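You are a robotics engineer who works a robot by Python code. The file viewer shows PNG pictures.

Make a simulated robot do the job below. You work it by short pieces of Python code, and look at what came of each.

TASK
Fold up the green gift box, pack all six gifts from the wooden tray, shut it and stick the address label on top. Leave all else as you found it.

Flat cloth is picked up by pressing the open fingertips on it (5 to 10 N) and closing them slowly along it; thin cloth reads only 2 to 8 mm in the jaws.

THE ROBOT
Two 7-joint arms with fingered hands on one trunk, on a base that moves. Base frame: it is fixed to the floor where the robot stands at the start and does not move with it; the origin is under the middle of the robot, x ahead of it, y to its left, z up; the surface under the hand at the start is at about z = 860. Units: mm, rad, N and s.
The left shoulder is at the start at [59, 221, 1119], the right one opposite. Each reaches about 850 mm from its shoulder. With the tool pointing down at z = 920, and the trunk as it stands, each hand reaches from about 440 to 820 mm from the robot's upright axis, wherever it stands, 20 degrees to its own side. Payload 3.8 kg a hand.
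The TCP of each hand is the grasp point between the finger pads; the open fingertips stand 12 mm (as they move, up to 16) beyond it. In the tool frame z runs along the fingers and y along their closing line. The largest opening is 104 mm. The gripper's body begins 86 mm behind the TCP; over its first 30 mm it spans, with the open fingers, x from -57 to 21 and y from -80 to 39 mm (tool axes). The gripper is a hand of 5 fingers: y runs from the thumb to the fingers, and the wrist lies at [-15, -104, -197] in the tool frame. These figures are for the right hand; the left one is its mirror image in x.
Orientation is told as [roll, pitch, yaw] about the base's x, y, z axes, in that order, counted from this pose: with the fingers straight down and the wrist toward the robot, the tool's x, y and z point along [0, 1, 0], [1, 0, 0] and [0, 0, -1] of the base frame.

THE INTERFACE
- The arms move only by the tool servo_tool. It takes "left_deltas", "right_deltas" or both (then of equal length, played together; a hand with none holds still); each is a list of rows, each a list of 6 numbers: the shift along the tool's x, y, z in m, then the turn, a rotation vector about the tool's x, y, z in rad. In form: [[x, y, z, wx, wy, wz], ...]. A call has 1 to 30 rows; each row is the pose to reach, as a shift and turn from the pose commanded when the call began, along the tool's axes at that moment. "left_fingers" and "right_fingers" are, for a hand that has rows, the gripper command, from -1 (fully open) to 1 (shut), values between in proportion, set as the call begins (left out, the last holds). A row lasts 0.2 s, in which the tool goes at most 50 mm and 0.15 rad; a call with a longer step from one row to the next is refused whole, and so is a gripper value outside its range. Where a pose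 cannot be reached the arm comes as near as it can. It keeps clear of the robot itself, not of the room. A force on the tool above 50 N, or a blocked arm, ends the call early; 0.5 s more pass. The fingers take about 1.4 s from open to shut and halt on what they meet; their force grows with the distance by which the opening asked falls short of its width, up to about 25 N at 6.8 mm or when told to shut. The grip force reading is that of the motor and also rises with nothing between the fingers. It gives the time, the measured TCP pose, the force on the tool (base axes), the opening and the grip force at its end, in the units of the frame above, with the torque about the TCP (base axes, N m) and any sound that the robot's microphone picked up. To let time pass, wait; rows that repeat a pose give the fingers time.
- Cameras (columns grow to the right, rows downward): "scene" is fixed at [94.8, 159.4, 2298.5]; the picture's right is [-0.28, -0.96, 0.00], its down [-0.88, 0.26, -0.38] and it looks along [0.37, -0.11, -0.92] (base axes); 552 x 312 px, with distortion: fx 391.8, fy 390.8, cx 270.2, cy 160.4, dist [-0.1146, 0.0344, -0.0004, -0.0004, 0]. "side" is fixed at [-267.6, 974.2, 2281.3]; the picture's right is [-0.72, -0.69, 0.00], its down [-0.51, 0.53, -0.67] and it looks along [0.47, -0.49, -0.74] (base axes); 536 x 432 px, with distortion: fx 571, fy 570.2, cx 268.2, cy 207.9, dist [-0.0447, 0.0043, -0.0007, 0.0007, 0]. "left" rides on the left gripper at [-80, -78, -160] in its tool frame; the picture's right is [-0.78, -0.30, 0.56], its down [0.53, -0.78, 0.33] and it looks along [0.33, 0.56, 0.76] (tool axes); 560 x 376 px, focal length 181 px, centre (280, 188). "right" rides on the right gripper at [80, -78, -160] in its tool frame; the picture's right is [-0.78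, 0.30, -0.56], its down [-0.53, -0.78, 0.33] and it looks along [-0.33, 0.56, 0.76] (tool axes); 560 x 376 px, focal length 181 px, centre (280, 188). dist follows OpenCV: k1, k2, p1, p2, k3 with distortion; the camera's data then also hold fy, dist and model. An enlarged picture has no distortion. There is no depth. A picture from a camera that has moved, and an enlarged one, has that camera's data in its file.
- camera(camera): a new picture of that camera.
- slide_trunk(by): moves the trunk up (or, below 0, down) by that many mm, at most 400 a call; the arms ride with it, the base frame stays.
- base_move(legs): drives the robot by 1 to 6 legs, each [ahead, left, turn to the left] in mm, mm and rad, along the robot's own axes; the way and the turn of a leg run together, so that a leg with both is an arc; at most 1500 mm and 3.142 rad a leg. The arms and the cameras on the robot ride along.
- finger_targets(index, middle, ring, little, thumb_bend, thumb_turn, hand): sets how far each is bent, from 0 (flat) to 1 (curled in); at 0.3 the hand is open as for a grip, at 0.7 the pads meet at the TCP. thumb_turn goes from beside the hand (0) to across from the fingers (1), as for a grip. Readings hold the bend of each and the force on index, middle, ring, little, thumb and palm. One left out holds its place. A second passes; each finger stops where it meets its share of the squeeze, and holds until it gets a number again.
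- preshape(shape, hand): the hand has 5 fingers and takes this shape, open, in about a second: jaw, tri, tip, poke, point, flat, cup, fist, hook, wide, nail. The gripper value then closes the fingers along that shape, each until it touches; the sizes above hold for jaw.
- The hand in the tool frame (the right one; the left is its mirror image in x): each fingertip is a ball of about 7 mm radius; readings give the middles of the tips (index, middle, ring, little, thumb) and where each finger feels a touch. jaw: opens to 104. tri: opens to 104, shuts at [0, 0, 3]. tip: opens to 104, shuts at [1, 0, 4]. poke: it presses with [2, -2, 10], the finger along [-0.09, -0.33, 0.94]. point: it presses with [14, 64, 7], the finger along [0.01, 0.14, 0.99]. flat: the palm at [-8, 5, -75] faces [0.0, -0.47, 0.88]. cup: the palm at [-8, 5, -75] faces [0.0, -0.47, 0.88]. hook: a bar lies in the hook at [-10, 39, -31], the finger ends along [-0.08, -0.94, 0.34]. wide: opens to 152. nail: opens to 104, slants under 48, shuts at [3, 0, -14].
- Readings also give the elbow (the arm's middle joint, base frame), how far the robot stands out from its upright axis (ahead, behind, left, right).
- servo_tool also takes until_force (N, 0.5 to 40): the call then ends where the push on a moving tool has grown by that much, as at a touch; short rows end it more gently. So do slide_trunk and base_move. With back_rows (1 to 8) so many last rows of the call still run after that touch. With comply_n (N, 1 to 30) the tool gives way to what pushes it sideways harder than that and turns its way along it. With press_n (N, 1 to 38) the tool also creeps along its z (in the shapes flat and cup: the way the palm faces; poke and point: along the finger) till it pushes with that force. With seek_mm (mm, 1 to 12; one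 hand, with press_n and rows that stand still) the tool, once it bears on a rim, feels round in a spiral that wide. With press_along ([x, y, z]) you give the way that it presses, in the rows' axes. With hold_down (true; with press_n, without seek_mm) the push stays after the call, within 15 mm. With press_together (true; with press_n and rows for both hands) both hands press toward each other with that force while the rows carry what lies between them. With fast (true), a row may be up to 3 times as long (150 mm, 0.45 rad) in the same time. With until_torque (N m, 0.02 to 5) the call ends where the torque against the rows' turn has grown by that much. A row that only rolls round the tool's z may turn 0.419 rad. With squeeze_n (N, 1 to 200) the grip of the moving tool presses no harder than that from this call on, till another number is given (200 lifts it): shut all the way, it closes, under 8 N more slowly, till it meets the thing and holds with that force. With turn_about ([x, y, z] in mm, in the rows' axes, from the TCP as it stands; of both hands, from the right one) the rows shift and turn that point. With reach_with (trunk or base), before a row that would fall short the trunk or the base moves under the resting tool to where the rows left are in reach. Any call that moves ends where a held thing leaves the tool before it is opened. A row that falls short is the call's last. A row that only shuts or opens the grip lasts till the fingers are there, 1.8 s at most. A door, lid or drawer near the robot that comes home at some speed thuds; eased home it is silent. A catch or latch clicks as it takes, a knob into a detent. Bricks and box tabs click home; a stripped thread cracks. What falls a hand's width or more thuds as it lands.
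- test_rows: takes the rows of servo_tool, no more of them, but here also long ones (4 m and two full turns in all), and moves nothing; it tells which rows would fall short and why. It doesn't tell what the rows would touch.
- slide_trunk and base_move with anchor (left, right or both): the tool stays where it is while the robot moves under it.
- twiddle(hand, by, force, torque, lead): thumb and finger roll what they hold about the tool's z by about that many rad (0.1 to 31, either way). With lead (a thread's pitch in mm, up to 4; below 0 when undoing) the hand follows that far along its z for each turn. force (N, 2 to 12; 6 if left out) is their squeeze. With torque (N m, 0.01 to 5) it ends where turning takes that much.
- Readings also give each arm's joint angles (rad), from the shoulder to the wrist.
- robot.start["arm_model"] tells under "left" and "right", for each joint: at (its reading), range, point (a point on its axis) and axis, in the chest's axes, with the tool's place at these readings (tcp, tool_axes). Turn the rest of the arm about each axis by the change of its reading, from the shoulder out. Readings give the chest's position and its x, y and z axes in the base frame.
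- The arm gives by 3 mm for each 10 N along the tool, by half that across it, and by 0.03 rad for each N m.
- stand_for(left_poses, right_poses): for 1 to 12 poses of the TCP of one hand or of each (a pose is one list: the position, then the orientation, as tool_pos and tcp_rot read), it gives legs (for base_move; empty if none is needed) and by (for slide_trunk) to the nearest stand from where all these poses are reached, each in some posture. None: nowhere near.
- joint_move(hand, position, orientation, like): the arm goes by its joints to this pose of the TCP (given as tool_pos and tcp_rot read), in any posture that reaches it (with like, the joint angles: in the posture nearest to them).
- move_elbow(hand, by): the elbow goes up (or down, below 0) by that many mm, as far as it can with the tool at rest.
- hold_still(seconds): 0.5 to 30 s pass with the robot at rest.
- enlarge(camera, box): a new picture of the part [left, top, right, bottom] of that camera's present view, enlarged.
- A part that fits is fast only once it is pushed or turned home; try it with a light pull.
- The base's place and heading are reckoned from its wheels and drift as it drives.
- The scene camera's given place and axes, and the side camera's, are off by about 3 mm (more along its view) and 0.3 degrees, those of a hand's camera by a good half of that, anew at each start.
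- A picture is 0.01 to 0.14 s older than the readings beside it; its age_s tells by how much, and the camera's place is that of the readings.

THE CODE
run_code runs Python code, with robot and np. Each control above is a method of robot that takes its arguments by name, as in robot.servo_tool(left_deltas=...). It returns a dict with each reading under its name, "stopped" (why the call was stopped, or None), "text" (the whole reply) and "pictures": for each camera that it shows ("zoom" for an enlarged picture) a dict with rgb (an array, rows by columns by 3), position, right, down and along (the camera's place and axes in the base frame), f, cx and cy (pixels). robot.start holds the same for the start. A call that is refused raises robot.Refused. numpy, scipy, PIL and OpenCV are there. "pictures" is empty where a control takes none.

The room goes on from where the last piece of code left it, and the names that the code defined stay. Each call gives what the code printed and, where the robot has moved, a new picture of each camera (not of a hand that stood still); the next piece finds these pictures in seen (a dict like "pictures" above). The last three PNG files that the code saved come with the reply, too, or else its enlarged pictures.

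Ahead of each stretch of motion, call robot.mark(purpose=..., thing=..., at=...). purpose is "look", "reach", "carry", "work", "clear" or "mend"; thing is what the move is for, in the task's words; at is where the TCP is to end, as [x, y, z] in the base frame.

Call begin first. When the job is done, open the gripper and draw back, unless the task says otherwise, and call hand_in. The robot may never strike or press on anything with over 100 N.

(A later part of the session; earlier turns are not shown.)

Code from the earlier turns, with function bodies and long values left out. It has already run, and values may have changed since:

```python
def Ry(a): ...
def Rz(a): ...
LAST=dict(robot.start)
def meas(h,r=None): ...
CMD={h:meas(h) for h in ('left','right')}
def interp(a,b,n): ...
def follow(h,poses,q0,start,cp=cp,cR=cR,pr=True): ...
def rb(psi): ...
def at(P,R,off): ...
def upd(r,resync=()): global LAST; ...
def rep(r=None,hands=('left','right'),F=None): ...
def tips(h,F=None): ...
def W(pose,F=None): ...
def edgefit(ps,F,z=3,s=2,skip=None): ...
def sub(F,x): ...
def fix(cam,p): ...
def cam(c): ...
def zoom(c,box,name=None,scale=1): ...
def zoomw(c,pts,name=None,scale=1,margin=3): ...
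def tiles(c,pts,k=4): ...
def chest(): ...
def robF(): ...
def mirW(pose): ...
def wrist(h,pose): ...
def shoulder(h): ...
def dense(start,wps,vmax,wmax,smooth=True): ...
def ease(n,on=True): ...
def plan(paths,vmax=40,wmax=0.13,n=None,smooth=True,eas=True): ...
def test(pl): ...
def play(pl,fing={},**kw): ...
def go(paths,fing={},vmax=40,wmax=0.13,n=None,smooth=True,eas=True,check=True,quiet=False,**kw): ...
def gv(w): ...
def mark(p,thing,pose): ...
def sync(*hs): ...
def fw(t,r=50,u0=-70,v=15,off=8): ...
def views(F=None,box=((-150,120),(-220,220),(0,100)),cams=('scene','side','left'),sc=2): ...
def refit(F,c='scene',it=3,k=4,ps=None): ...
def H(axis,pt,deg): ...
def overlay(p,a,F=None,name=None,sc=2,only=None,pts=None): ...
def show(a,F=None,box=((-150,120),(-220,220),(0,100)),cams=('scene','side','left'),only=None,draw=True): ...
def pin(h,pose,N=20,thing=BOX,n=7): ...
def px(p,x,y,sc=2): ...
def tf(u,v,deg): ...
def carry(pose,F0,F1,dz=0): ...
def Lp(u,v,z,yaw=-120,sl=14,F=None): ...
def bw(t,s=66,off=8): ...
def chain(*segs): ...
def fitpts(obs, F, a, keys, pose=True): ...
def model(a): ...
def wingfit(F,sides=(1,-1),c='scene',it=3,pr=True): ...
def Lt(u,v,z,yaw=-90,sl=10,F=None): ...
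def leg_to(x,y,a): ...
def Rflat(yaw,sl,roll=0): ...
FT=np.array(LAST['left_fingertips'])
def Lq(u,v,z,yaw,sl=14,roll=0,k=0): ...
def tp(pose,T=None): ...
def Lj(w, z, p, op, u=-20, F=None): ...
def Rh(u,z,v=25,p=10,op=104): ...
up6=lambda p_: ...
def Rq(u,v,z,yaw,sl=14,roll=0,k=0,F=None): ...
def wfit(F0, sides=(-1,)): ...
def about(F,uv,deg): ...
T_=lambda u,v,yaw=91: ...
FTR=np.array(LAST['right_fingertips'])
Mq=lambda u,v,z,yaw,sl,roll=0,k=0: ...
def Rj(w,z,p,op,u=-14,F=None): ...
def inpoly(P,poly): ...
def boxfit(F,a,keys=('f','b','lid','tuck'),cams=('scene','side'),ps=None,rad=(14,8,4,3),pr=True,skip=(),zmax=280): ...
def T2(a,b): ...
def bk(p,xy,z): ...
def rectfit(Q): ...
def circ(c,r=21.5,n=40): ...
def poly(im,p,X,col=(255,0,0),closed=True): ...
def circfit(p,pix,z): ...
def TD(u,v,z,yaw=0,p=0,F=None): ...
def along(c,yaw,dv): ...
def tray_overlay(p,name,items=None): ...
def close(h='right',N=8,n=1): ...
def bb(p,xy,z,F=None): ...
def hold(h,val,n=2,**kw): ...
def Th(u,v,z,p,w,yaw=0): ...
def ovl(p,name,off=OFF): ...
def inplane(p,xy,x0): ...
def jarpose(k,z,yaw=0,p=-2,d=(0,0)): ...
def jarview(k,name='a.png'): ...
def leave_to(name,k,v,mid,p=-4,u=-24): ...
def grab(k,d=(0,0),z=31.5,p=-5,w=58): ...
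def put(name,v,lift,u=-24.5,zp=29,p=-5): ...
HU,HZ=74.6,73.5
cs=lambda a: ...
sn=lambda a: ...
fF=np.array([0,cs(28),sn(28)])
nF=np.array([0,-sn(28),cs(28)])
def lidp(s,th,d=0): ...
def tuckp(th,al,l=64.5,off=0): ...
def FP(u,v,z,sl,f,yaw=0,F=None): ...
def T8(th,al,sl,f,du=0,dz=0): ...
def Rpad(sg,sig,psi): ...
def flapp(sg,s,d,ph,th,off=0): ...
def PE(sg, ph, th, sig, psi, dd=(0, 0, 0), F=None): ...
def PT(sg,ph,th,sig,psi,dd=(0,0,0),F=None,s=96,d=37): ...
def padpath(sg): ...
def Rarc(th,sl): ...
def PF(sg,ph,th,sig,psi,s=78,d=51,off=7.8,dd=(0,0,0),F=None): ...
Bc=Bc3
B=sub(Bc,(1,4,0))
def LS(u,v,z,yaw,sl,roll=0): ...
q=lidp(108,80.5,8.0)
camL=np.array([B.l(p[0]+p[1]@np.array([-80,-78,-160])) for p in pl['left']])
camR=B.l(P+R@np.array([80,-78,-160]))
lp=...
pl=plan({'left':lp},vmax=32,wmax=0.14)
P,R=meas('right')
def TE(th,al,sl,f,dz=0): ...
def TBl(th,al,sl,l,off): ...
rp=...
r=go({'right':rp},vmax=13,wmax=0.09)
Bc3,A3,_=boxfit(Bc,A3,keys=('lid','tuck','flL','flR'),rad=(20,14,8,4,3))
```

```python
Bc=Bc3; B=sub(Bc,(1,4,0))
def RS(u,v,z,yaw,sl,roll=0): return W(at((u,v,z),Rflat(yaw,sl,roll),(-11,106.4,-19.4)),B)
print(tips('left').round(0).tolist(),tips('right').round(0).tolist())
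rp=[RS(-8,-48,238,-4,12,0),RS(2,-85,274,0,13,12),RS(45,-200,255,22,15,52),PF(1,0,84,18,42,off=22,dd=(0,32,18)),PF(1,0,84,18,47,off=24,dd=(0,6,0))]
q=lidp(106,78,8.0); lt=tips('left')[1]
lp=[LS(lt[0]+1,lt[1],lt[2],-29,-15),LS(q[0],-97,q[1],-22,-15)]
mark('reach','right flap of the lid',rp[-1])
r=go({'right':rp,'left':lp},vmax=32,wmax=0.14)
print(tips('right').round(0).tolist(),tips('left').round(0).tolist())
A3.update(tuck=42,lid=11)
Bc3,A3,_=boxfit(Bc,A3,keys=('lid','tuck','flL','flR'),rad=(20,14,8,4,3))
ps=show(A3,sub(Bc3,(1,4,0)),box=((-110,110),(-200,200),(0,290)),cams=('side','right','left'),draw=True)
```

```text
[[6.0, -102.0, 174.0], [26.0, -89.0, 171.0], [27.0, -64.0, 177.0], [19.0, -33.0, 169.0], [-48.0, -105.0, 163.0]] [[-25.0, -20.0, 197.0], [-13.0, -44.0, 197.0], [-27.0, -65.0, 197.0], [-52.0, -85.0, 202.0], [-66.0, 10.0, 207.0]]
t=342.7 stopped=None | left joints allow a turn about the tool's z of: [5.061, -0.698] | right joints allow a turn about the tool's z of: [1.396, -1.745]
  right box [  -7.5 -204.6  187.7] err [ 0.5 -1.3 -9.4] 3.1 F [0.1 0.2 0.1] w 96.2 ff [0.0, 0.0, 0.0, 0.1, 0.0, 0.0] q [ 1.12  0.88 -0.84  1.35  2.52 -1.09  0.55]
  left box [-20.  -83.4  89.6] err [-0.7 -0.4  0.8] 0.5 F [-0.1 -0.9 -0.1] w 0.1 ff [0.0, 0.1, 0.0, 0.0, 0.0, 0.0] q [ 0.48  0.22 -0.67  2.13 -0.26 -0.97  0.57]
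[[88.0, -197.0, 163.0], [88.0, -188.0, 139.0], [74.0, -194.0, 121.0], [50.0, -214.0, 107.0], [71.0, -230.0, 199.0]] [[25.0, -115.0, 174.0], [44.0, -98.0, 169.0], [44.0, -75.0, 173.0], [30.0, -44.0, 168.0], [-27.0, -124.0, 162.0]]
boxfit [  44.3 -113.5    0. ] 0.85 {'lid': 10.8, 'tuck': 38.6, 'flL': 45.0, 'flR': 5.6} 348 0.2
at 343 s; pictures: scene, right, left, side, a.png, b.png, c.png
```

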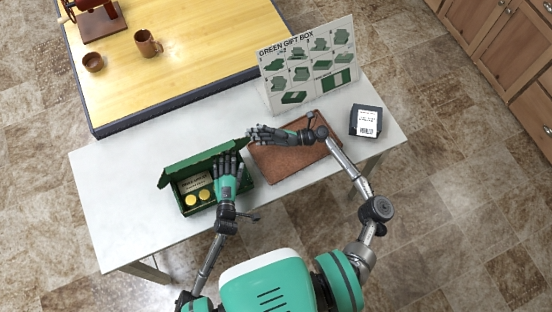

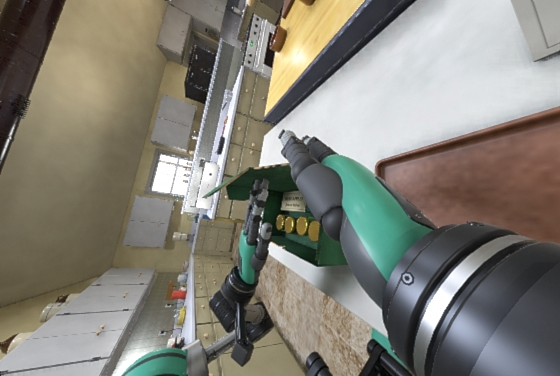

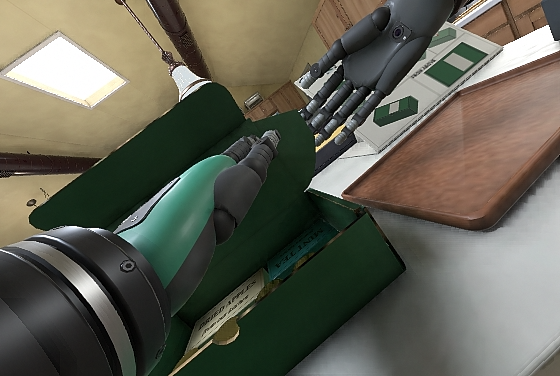

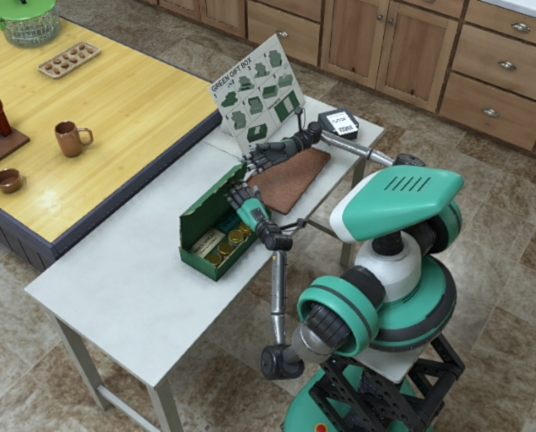

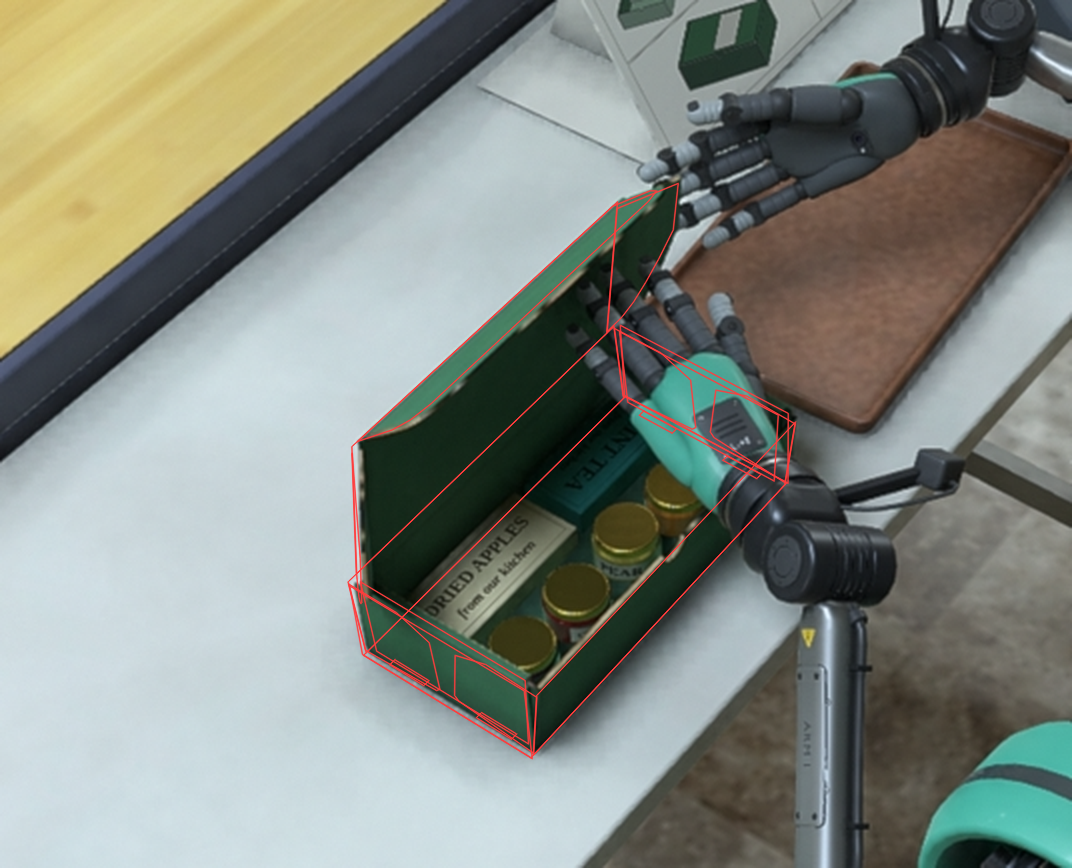

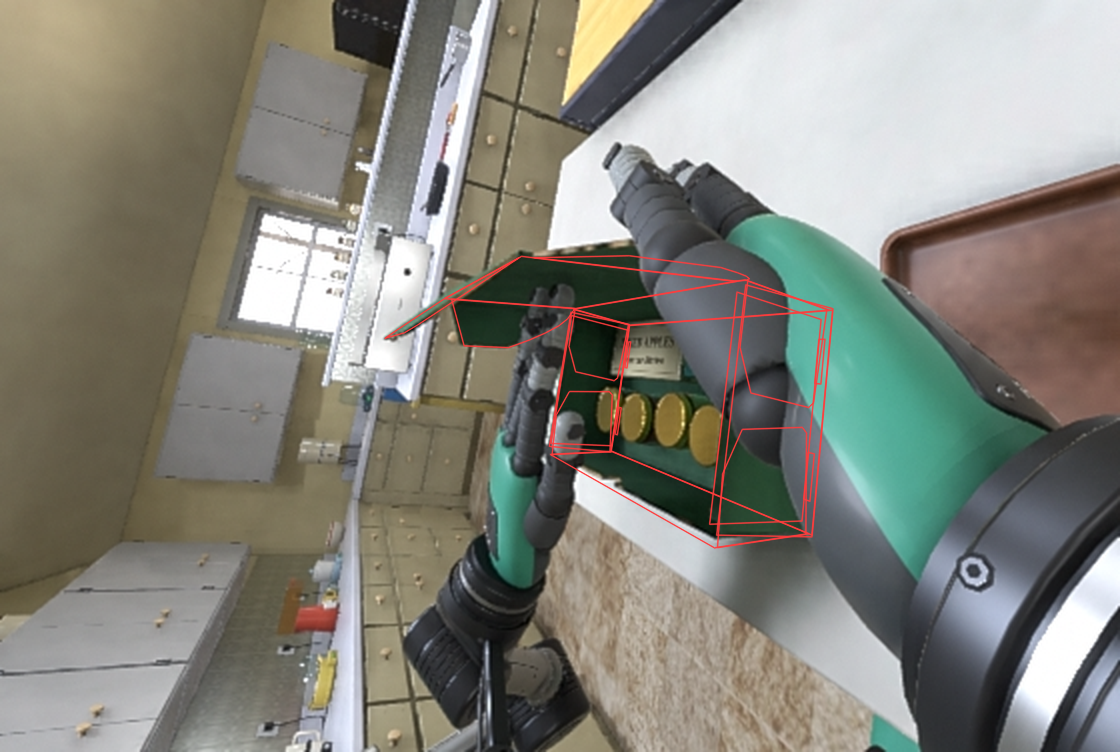

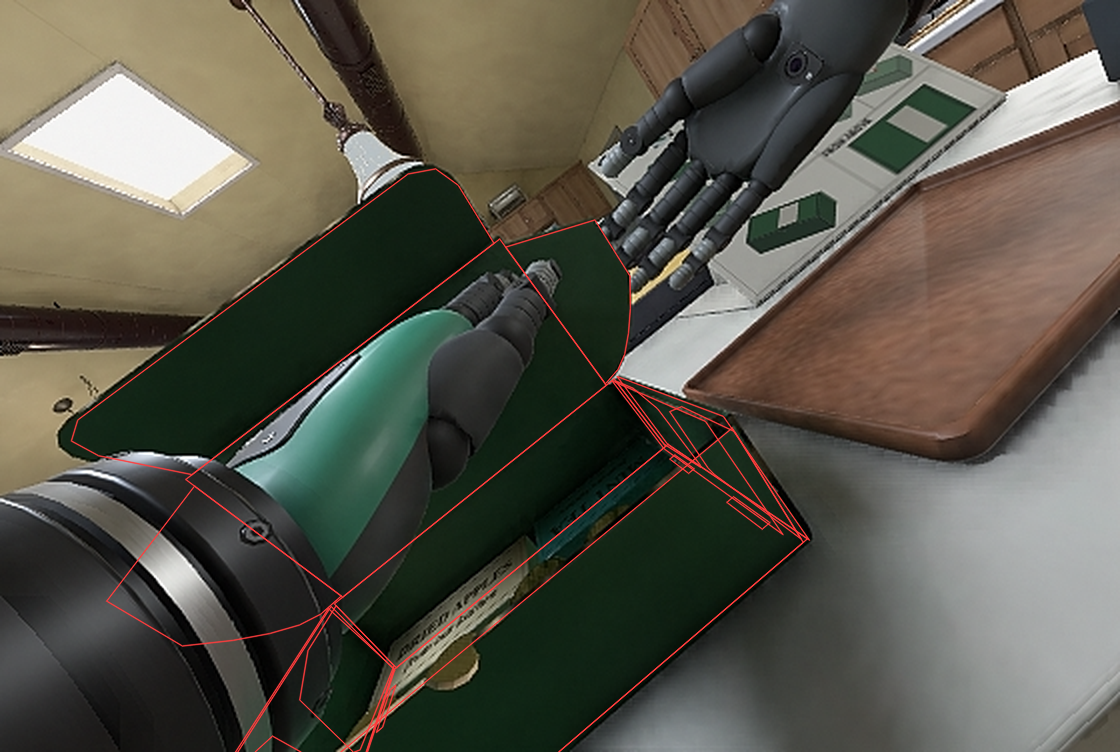

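```python
Bc=Bc3; B=sub(Bc,(1,4,0)); sync('right','left'); th=82.5
lt=tips('left')[1]
lp=[LS(54.5,-98,lt[2]+1,-21,-15)]
rp=[PF(1,5,th,18,48,off=17,s=80,d=52)]
rp2=[PF(1,8,th,18,48,off=10,s=82,d=52),PF(1,24,th,18,45,off=7,s=84,d=52),PF(1,48,th,18,38,off=6.5,s=86,d=52),PF(1,75,th,18,30,off=6,s=86,d=52)]
mark('work','right flap of the lid',rp2[-1])
pl=chain(({'right':rp,'left':lp},dict(vmax=8,eas=False)),({'right':rp2,'left':lp},dict(vmax=12,wmax=0.07)))
print(len(pl['right']),test(pl)); r=play(pl); rep(r)
print(tips('right').round(0).tolist(),tips('left').round(0).tolist())
A3.update(flR=65)
Bc3,A3,_=boxfit(Bc,A3,keys=('lid','tuck','flL','flR'),rad=(20,14,8,4,3))
ps=show(A3,sub(Bc3,(1,4,0)),box=((-110,110),(-200,200),(0,290)),cams=('side','scene','left'),draw=True)
```

```text
13 True
t=345.8 stopped=None | left joints allow a turn about the tool's z of: [4.887, -0.698] | right joints allow a turn about the tool's z of: [2.618, -3.491]
  left box [ -9.3 -83.4  84.9] err [0.5 1.7 1.7] 0.3 F [-1.4  1.  -0.5] w 0.1 ff [0.0, 1.5, 0.1, 0.0, 0.1, 0.0] q [ 0.5   0.22 -0.69  2.09 -0.31 -0.96  0.63]
  right box [ -82.9 -135.5  197.5] err [ 0.3 -1.9  1.6] 0.2 F [ 1.4 -1.9  0.2] w 96.2 ff [0.0, 1.5, 0.0, 0.1, 0.0, 0.1] q [ 0.94  1.24 -0.83  2.1   2.21 -0.4   0.95]
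[[12.0, -157.0, 179.0], [15.0, -151.0, 154.0], [1.0, -155.0, 136.0], [-27.0, -169.0, 122.0], [-15.0, -181.0, 216.0]] [[36.0, -114.0, 170.0], [55.0, -96.0, 172.0], [54.0, -73.0, 169.0], [39.0, -42.0, 163.0], [-15.0, -124.0, 157.0]]
boxfit [  43.9 -108.8    0. ] -1.34 {'lid': 6.5, 'tuck': 40.6, 'flL': 45.8, 'flR': 71.0} 342 0.18
at 346 s; pictures: scene, right, left, side, a.png, b.png, c.png
```

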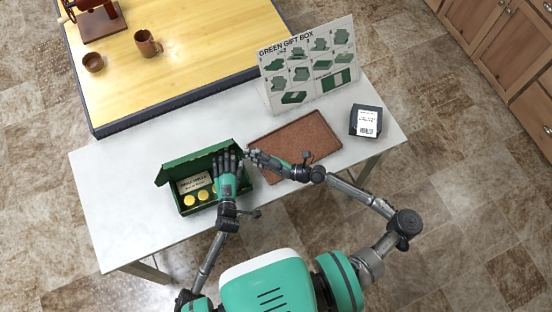

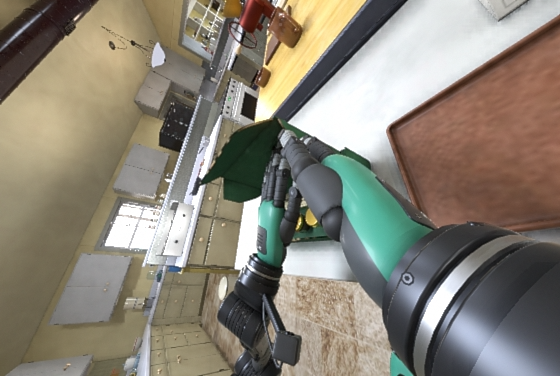

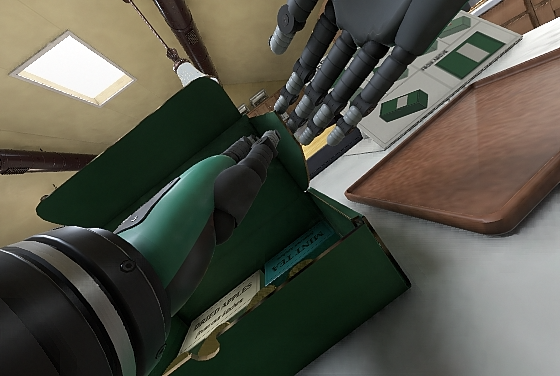

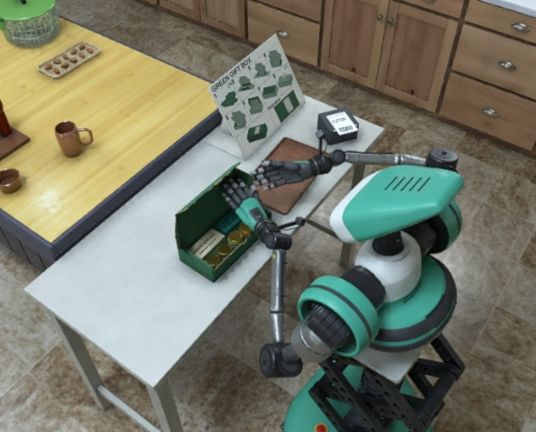

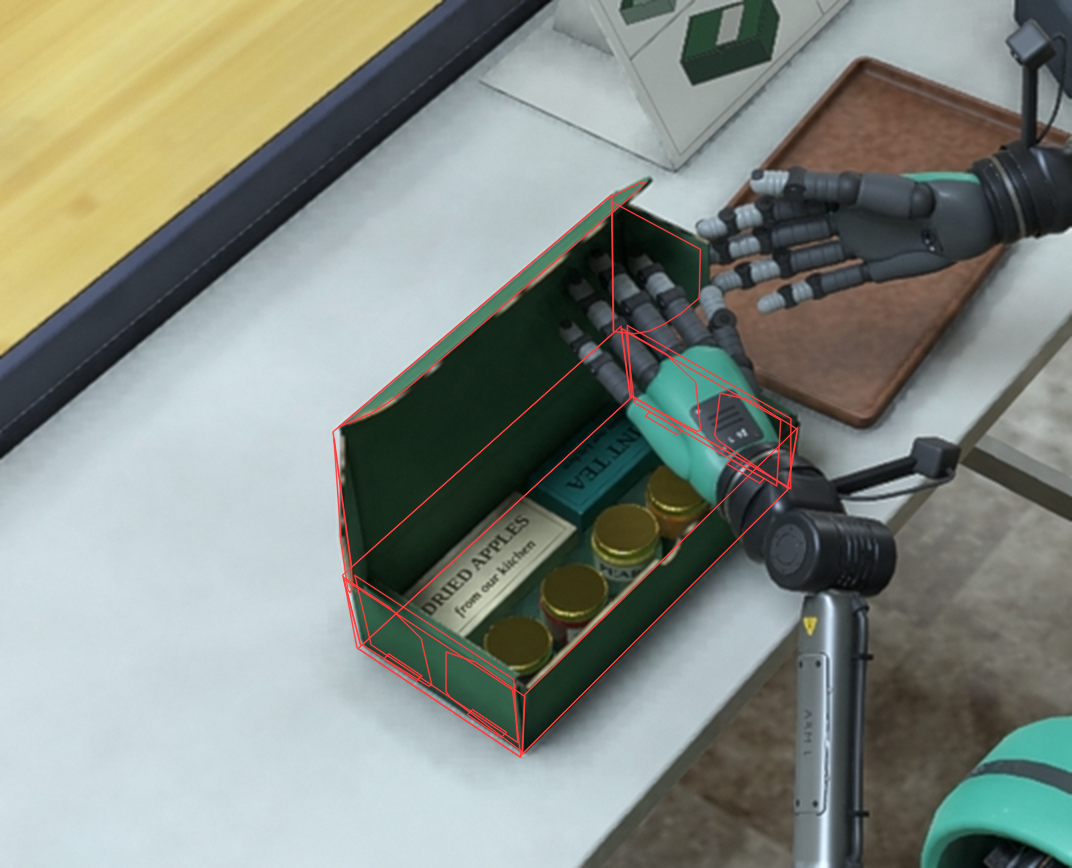

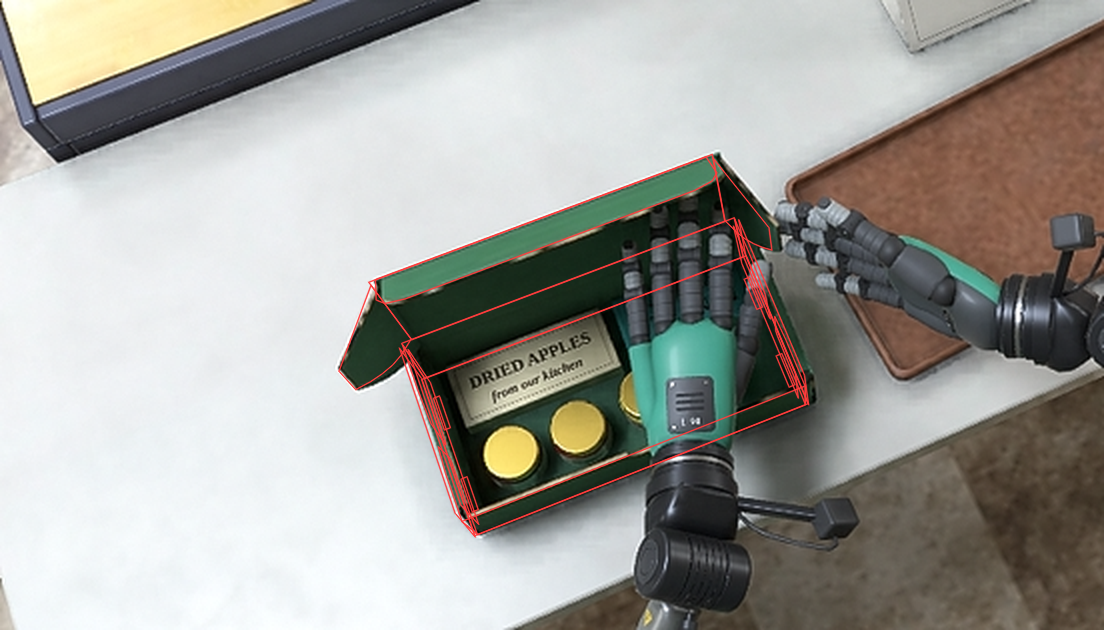

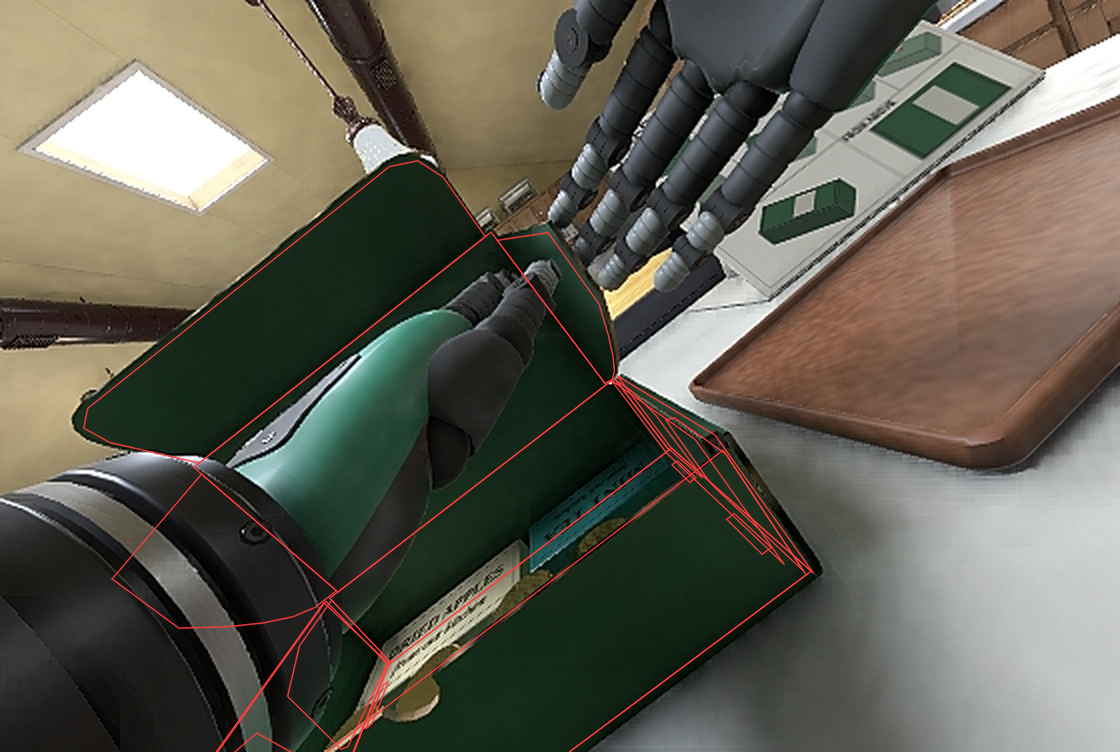

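```python
Bc=Bc3; B=sub(Bc,(1,4,0)); sync('right','left'); th=83
t=tips('right')[1]; print('right tip',t.round(1),'flap',flapp(1,84,55,71,87,7.8).round(1))
lp=[LS(38,-80,172,-28,-14),LS(14,20,168,-42,-10,-8),LS(-8,118,164,-42,0,-38),LS(-6,178,166,-38,12,-76),LS(20,196,168,-38,15,-92),PF(-1,45,th,18,38,off=15,s=98,d=42)]
rp=[PF(1,55,85,18,35,off=8,s=86,d=52),PF(1,35,th,18,41,off=12,s=92,d=48),PF(1,35,th,18,41,off=13,s=98,d=42)]
mark('reach','left flap of the lid',lp[-1])
r=go({'right':rp,'left':lp},vmax=32,wmax=0.14)
print(tips('right').round(0).tolist(),tips('left').round(0).tolist())
A3.update(flR=35,lid=11)
Bc3,A3,_=boxfit(Bc,A3,keys=('lid','tuck','flL','flR'),rad=(20,14,8,4,3))
ps=show(A3,sub(Bc3,(1,4,0)),box=((-110,110),(-200,200),(0,290)),cams=('scene','right','left'),draw=True)
```

```text
right tip [  20.8 -155.4  154.4] flap [  20.8 -155.3  154.8]
t=350.6 stopped=None | left joints allow a turn about the tool's z of: [2.269, -1.745] | right joints allow a turn about the tool's z of: [2.094, -2.443]
  right box [ -50.8 -176.6  212.8] err [-0.7  0.3 -0.2] 0.1 F [ 0.9 -0.1 -0.1] w 96.2 ff [0.0, 0.0, 0.5, 0.0, 0.0, 0.0] q [ 0.94  1.1  -0.72  1.82  2.44 -0.73  0.71]
  left box [-55.4 168.1 210.6] err [ 0.3 -1.6 -1.7] 0.1 F [ 0.7  0.8 -0.2] w 0.1 ff [0.1, 0.1, 0.2, 0.0, 0.0, 0.1] q [ 0.34  1.4  -0.18  1.83  2.74 -0.8   0.47]
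[[47.0, -179.0, 193.0], [48.0, -172.0, 169.0], [35.0, -177.0, 150.0], [9.0, -195.0, 135.0], [24.0, -210.0, 229.0]] [[42.0, 176.0, 191.0], [44.0, 169.0, 167.0], [30.0, 174.0, 149.0], [5.0, 191.0, 133.0], [17.0, 204.0, 229.0]]
boxfit [  44.4 -108.6    0. ] -1.34 {'lid': 10.0, 'tuck': 39.5, 'flL': 45.6, 'flR': 44.7} 354 0.21
at 351 s; pictures: scene, right, left, side, a.png, b.png, c.png
```

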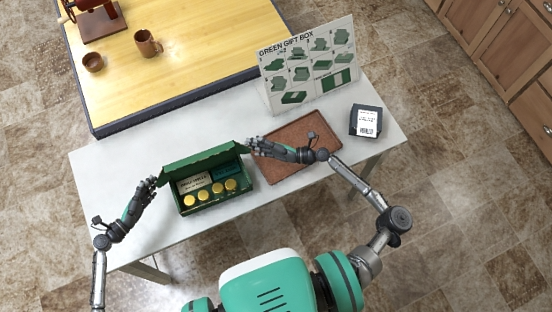

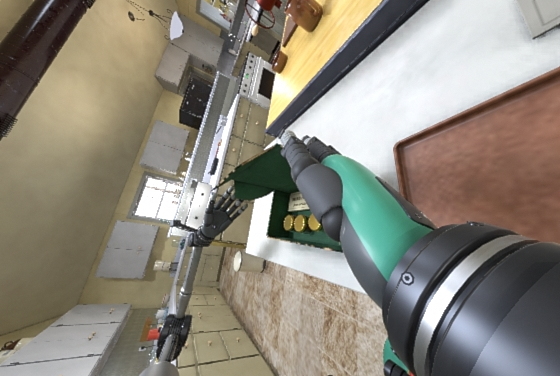

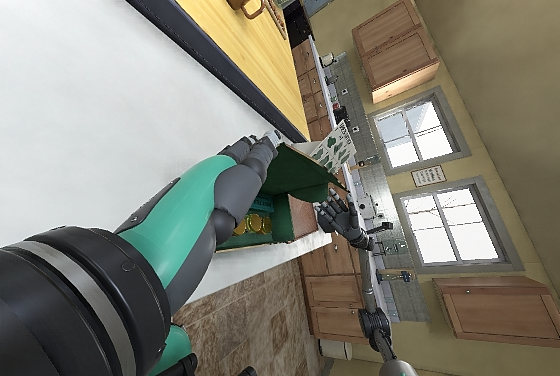

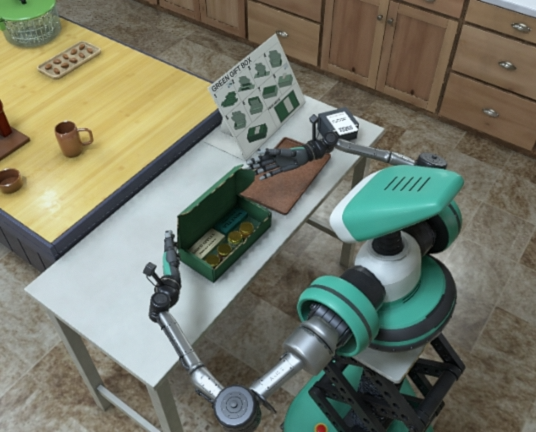

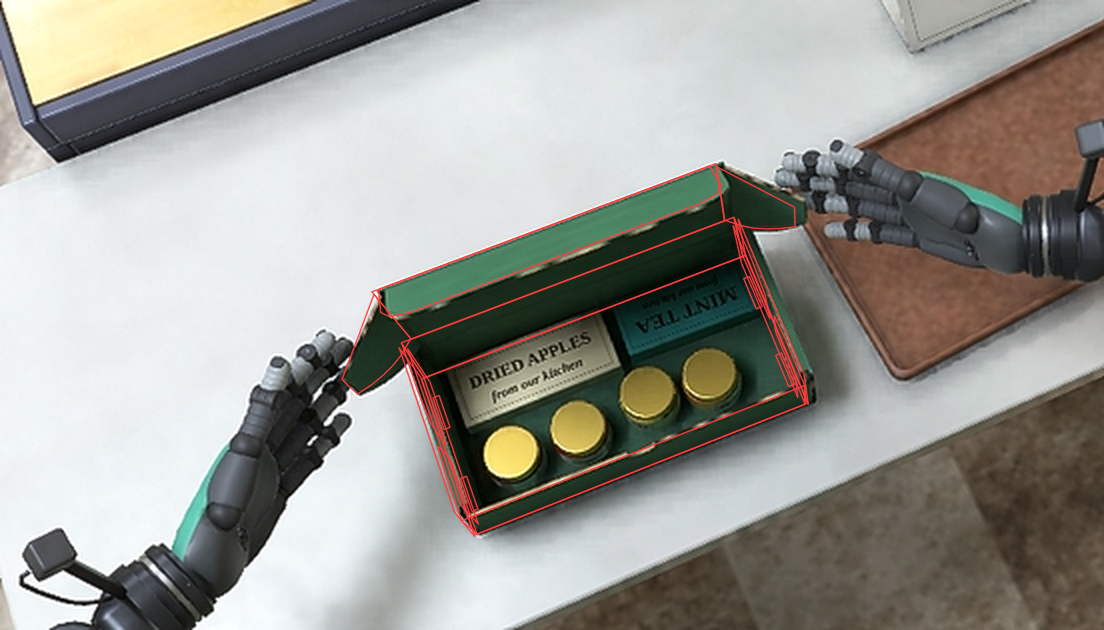

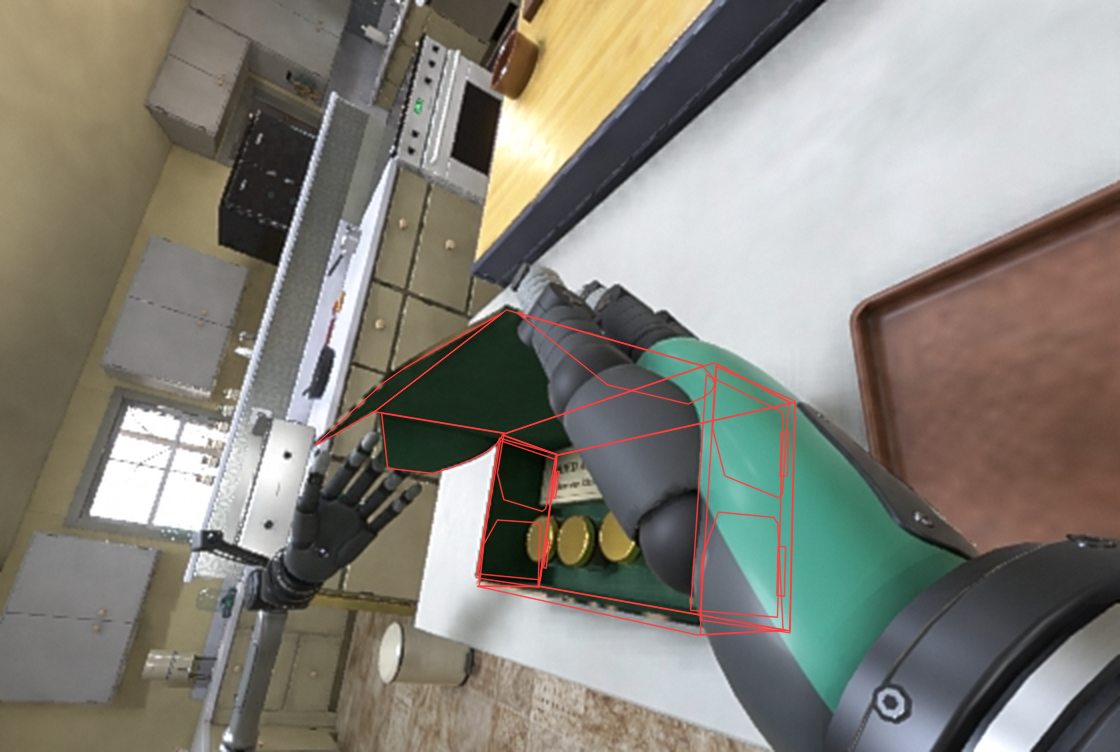

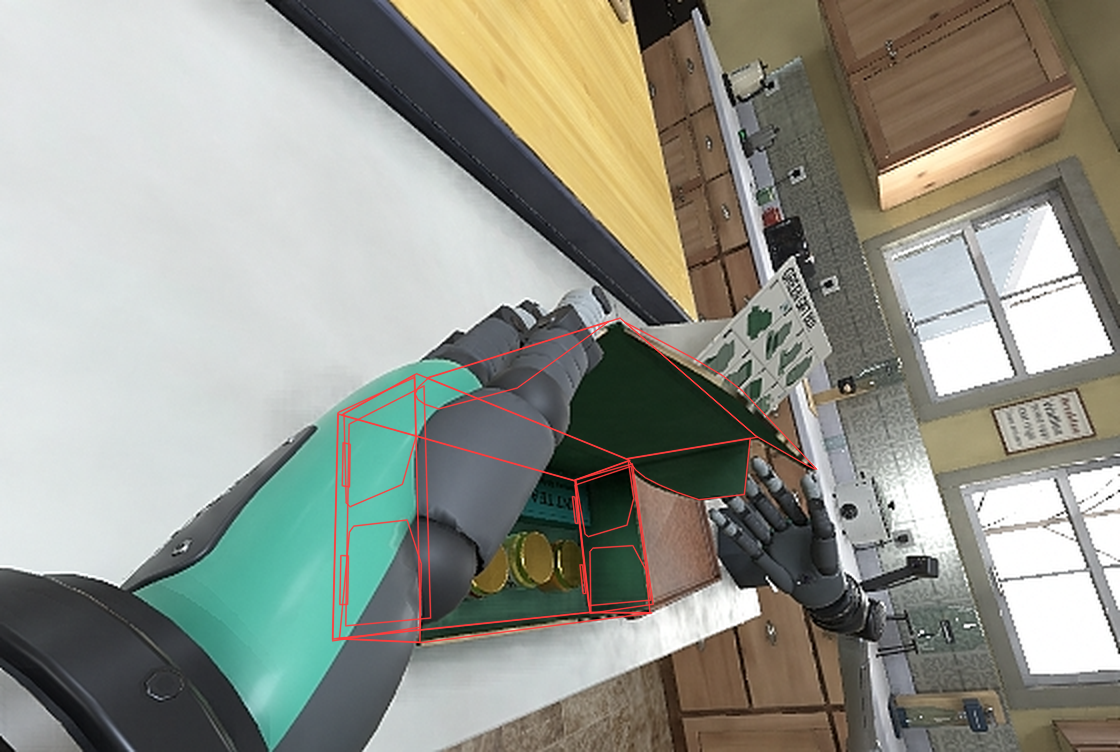

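```python
Bc=Bc3; B=sub(Bc,(1,4,0)); sync('right','left'); th=84
def sq(sg,ph,th,sig,psi,off): return PF(sg,ph,th,sig,psi,s=98,d=41,off=off,dd=(0,-1.2 if sg<0 else 0,0))
P_={h:[sq(sg,52,th,18,37,9),sq(sg,70,th,19,31,7),sq(sg,91,th,21,25,6)] for h,sg in (('right',1),('left',-1))}
mark('work','side flaps of the lid',P_['right'][-1])
r=go(P_,vmax=9,wmax=0.06)
print(tips('right').round(0).tolist(),tips('left').round(0).tolist())
A3.update(flR=90,flL=90,lid=10)
Bc3,A3,_=boxfit(Bc,A3,keys=('lid','tuck','flL','flR'),rad=(14,8,4,3))
ps=show(A3,Bc3,box=((-110,110),(-170,170),(0,260)),cams=('scene','side'),draw=False)
```

```text
t=353.1 stopped=None | left joints allow a turn about the tool's z of: [3.84, -2.094] | right joints allow a turn about the tool's z of: [2.443, -6.283]
  right box [ -68.7 -111.3  215. ] err [ 2.2 -1.   0.3] 0.2 F [ 0.1 -2.1  0.4] w 96.2 ff [0.0, 2.0, 0.3, 0.0, 0.0, 0.0] q [ 1.28  1.22 -1.13  2.19  1.52 -0.33  1.78]
  left box [-69.  110.6 214.9] err [1.9 1.5 0.2] 0.7 F [-0.4  2.9  0.9] w 0.1 ff [0.1, 2.7, 0.1, 0.0, 0.1, 0.1] q [-0.25  1.46  0.4   2.18  2.26 -0.39  1.04]
[[23.0, -141.0, 192.0], [26.0, -137.0, 166.0], [7.0, -139.0, 151.0], [-20.0, -151.0, 138.0], [-4.0, -162.0, 232.0]] [[23.0, 142.0, 193.0], [27.0, 139.0, 168.0], [9.0, 140.0, 151.0], [-20.0, 152.0, 137.0], [-5.0, 161.0, 234.0]]
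boxfit [  42.4 -108.3    0. ] -1.74 {'lid': 11.0, 'tuck': 40.4, 'flL': 87.2, 'flR': 88.3} 290 0.21
at 353 s; pictures: scene, right, left, side, a.png, b.png
```

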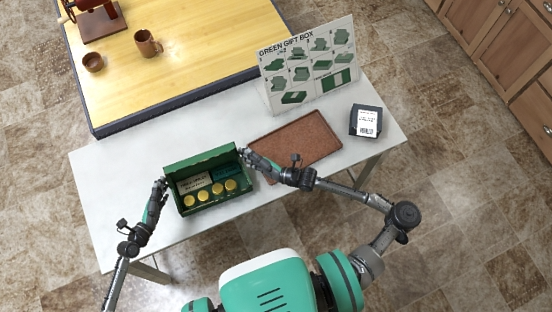

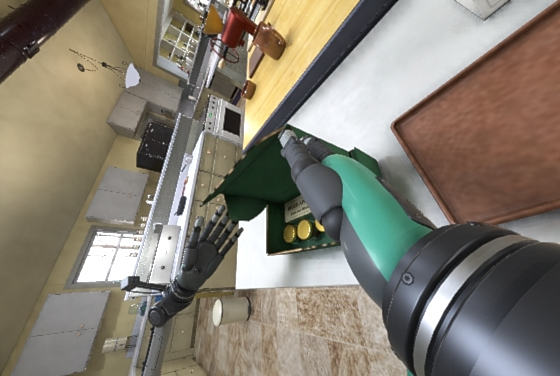

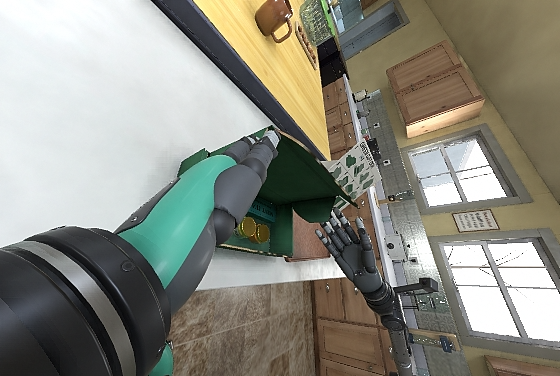

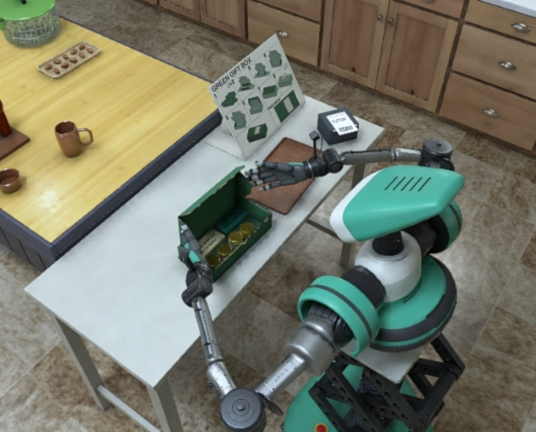

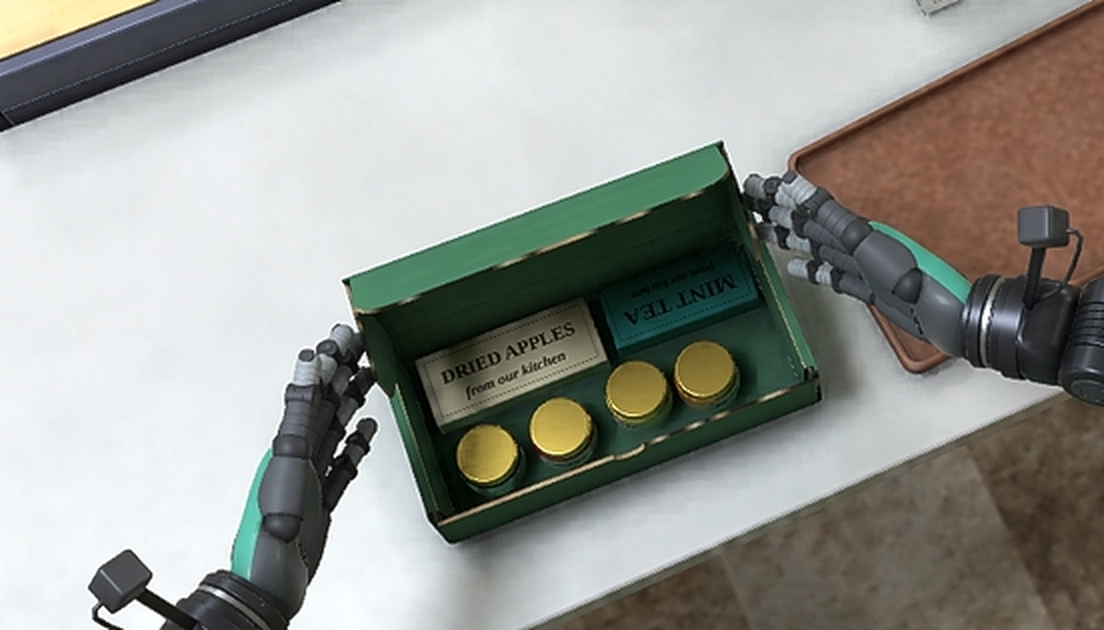

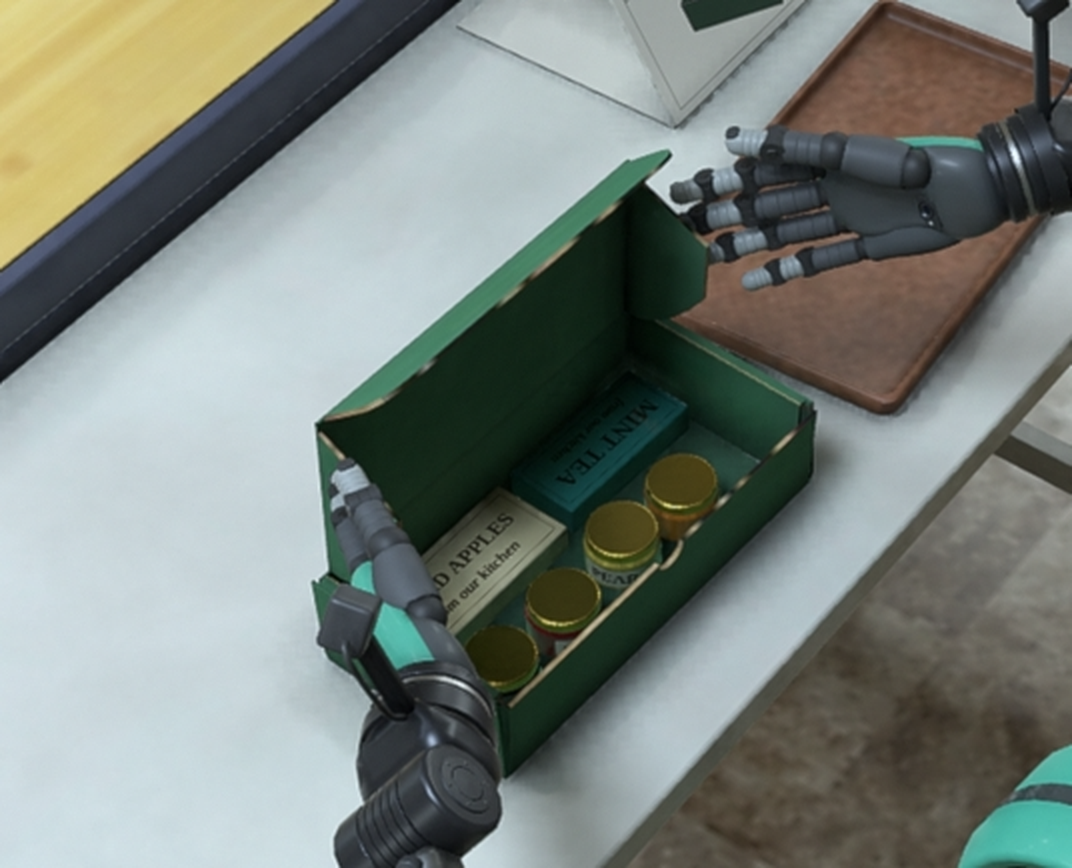

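```python
Bc=Bc3; B=sub(Bc,(1,4,0)); sync('right','left'); th0=93.7-A3['lid']
P_={}
for h,sg in (('right',1),('left',-1)):
    t=tips(h)[1]; rel=np.array([t[0]-HU,t[2]-HZ]); s=rel@[-cs(th0),sn(th0)]; d=rel@[-sn(th0),-cs(th0)]; print(h,t.round(1),round(s,1),round(d,1))
    P,R=CMD[h]; loc=np.array(LAST[h+'_fingertips'][1]); path=[]
    for k,(th,sig) in enumerate([(74,27),(63,36),(52,46),(41,57),(30,68)]):
        q=lidp(s-0.8,th,d); Rn=B.R@Ry(sig-21)@B.R.T@R
        path.append(at(B.w([q[0],t[1]+sg*1.5,q[1]]),Rn,loc))
    P_[h]=path; print(tp(path[-1],FTR if sg>0 else FT).round(0).tolist())
mark('work','lid of the green gift box',P_['right'][-1])
r=go(P_,vmax=16,wmax=0.08)
print(tips('right').round(0).tolist(),tips('left').round(0).tolist())
A3.update(flR=90,flL=90,lid=60)
Bc3,A3,_=boxfit(Bc,A3,keys=('lid','tuck'),rad=(25,14,8,4,3))
ps=show(A3,Bc3,box=((-130,110),(-170,170),(0,200)),cams=('scene','side','right'),draw=False)
```

```text
right [  28.7 -137.1  166.4] 97.9 33.7
[[-9.0, -140.0, 113.0], [-26.0, -134.0, 94.0], [-50.0, -140.0, 94.0], [-78.0, -154.0, 105.0], [5.0, -154.0, 186.0]]
left [ 28.4 138.5 167.9] 99.5 33.9
[[-12.0, 141.0, 113.0], [-30.0, 136.0, 94.0], [-54.0, 140.0, 95.0], [-83.0, 149.0, 108.0], [-5.0, 152.0, 191.0]]
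t=356.3 stopped=None | left joints allow a turn about the tool's z of: [0.873, -1.222] | right joints allow a turn about the tool's z of: [1.745, -1.047]
  right box [ -57.3 -108.1  195.7] err [-1.9  2.5  0.5] 0.5 F [-0.5  0.5  1.1] w 96.2 ff [0.1, 0.0, 0.1, 0.0, 0.1, 0.0] q [ 1.46  1.03 -1.15  1.92  1.96 -0.96  2.09]
  left box [-58.5 105.9 196.2] err [ 0.6 -2.4  0.3] 0.7 F [ 0.8 -0.8  0.7] w 0.1 ff [0.0, 0.0, 0.1, 0.0, 0.0, 0.0] q [-0.41  1.87  0.57  1.93  2.57 -0.83  1.58]
[[-9.0, -137.0, 113.0], [-28.0, -131.0, 94.0], [-52.0, -135.0, 94.0], [-80.0, -147.0, 107.0], [-0.0, -157.0, 159.0]] [[-12.0, 133.0, 115.0], [-29.0, 131.0, 95.0], [-53.0, 136.0, 96.0], [-82.0, 147.0, 107.0], [-1.0, 156.0, 162.0]]
boxfit [  42.3 -107.9    0. ] -1.77 {'lid': 94.7, 'tuck': 78.5} 69 0.18
at 356 s; pictures: scene, right, left, side, a.png, b.png, c.png
```

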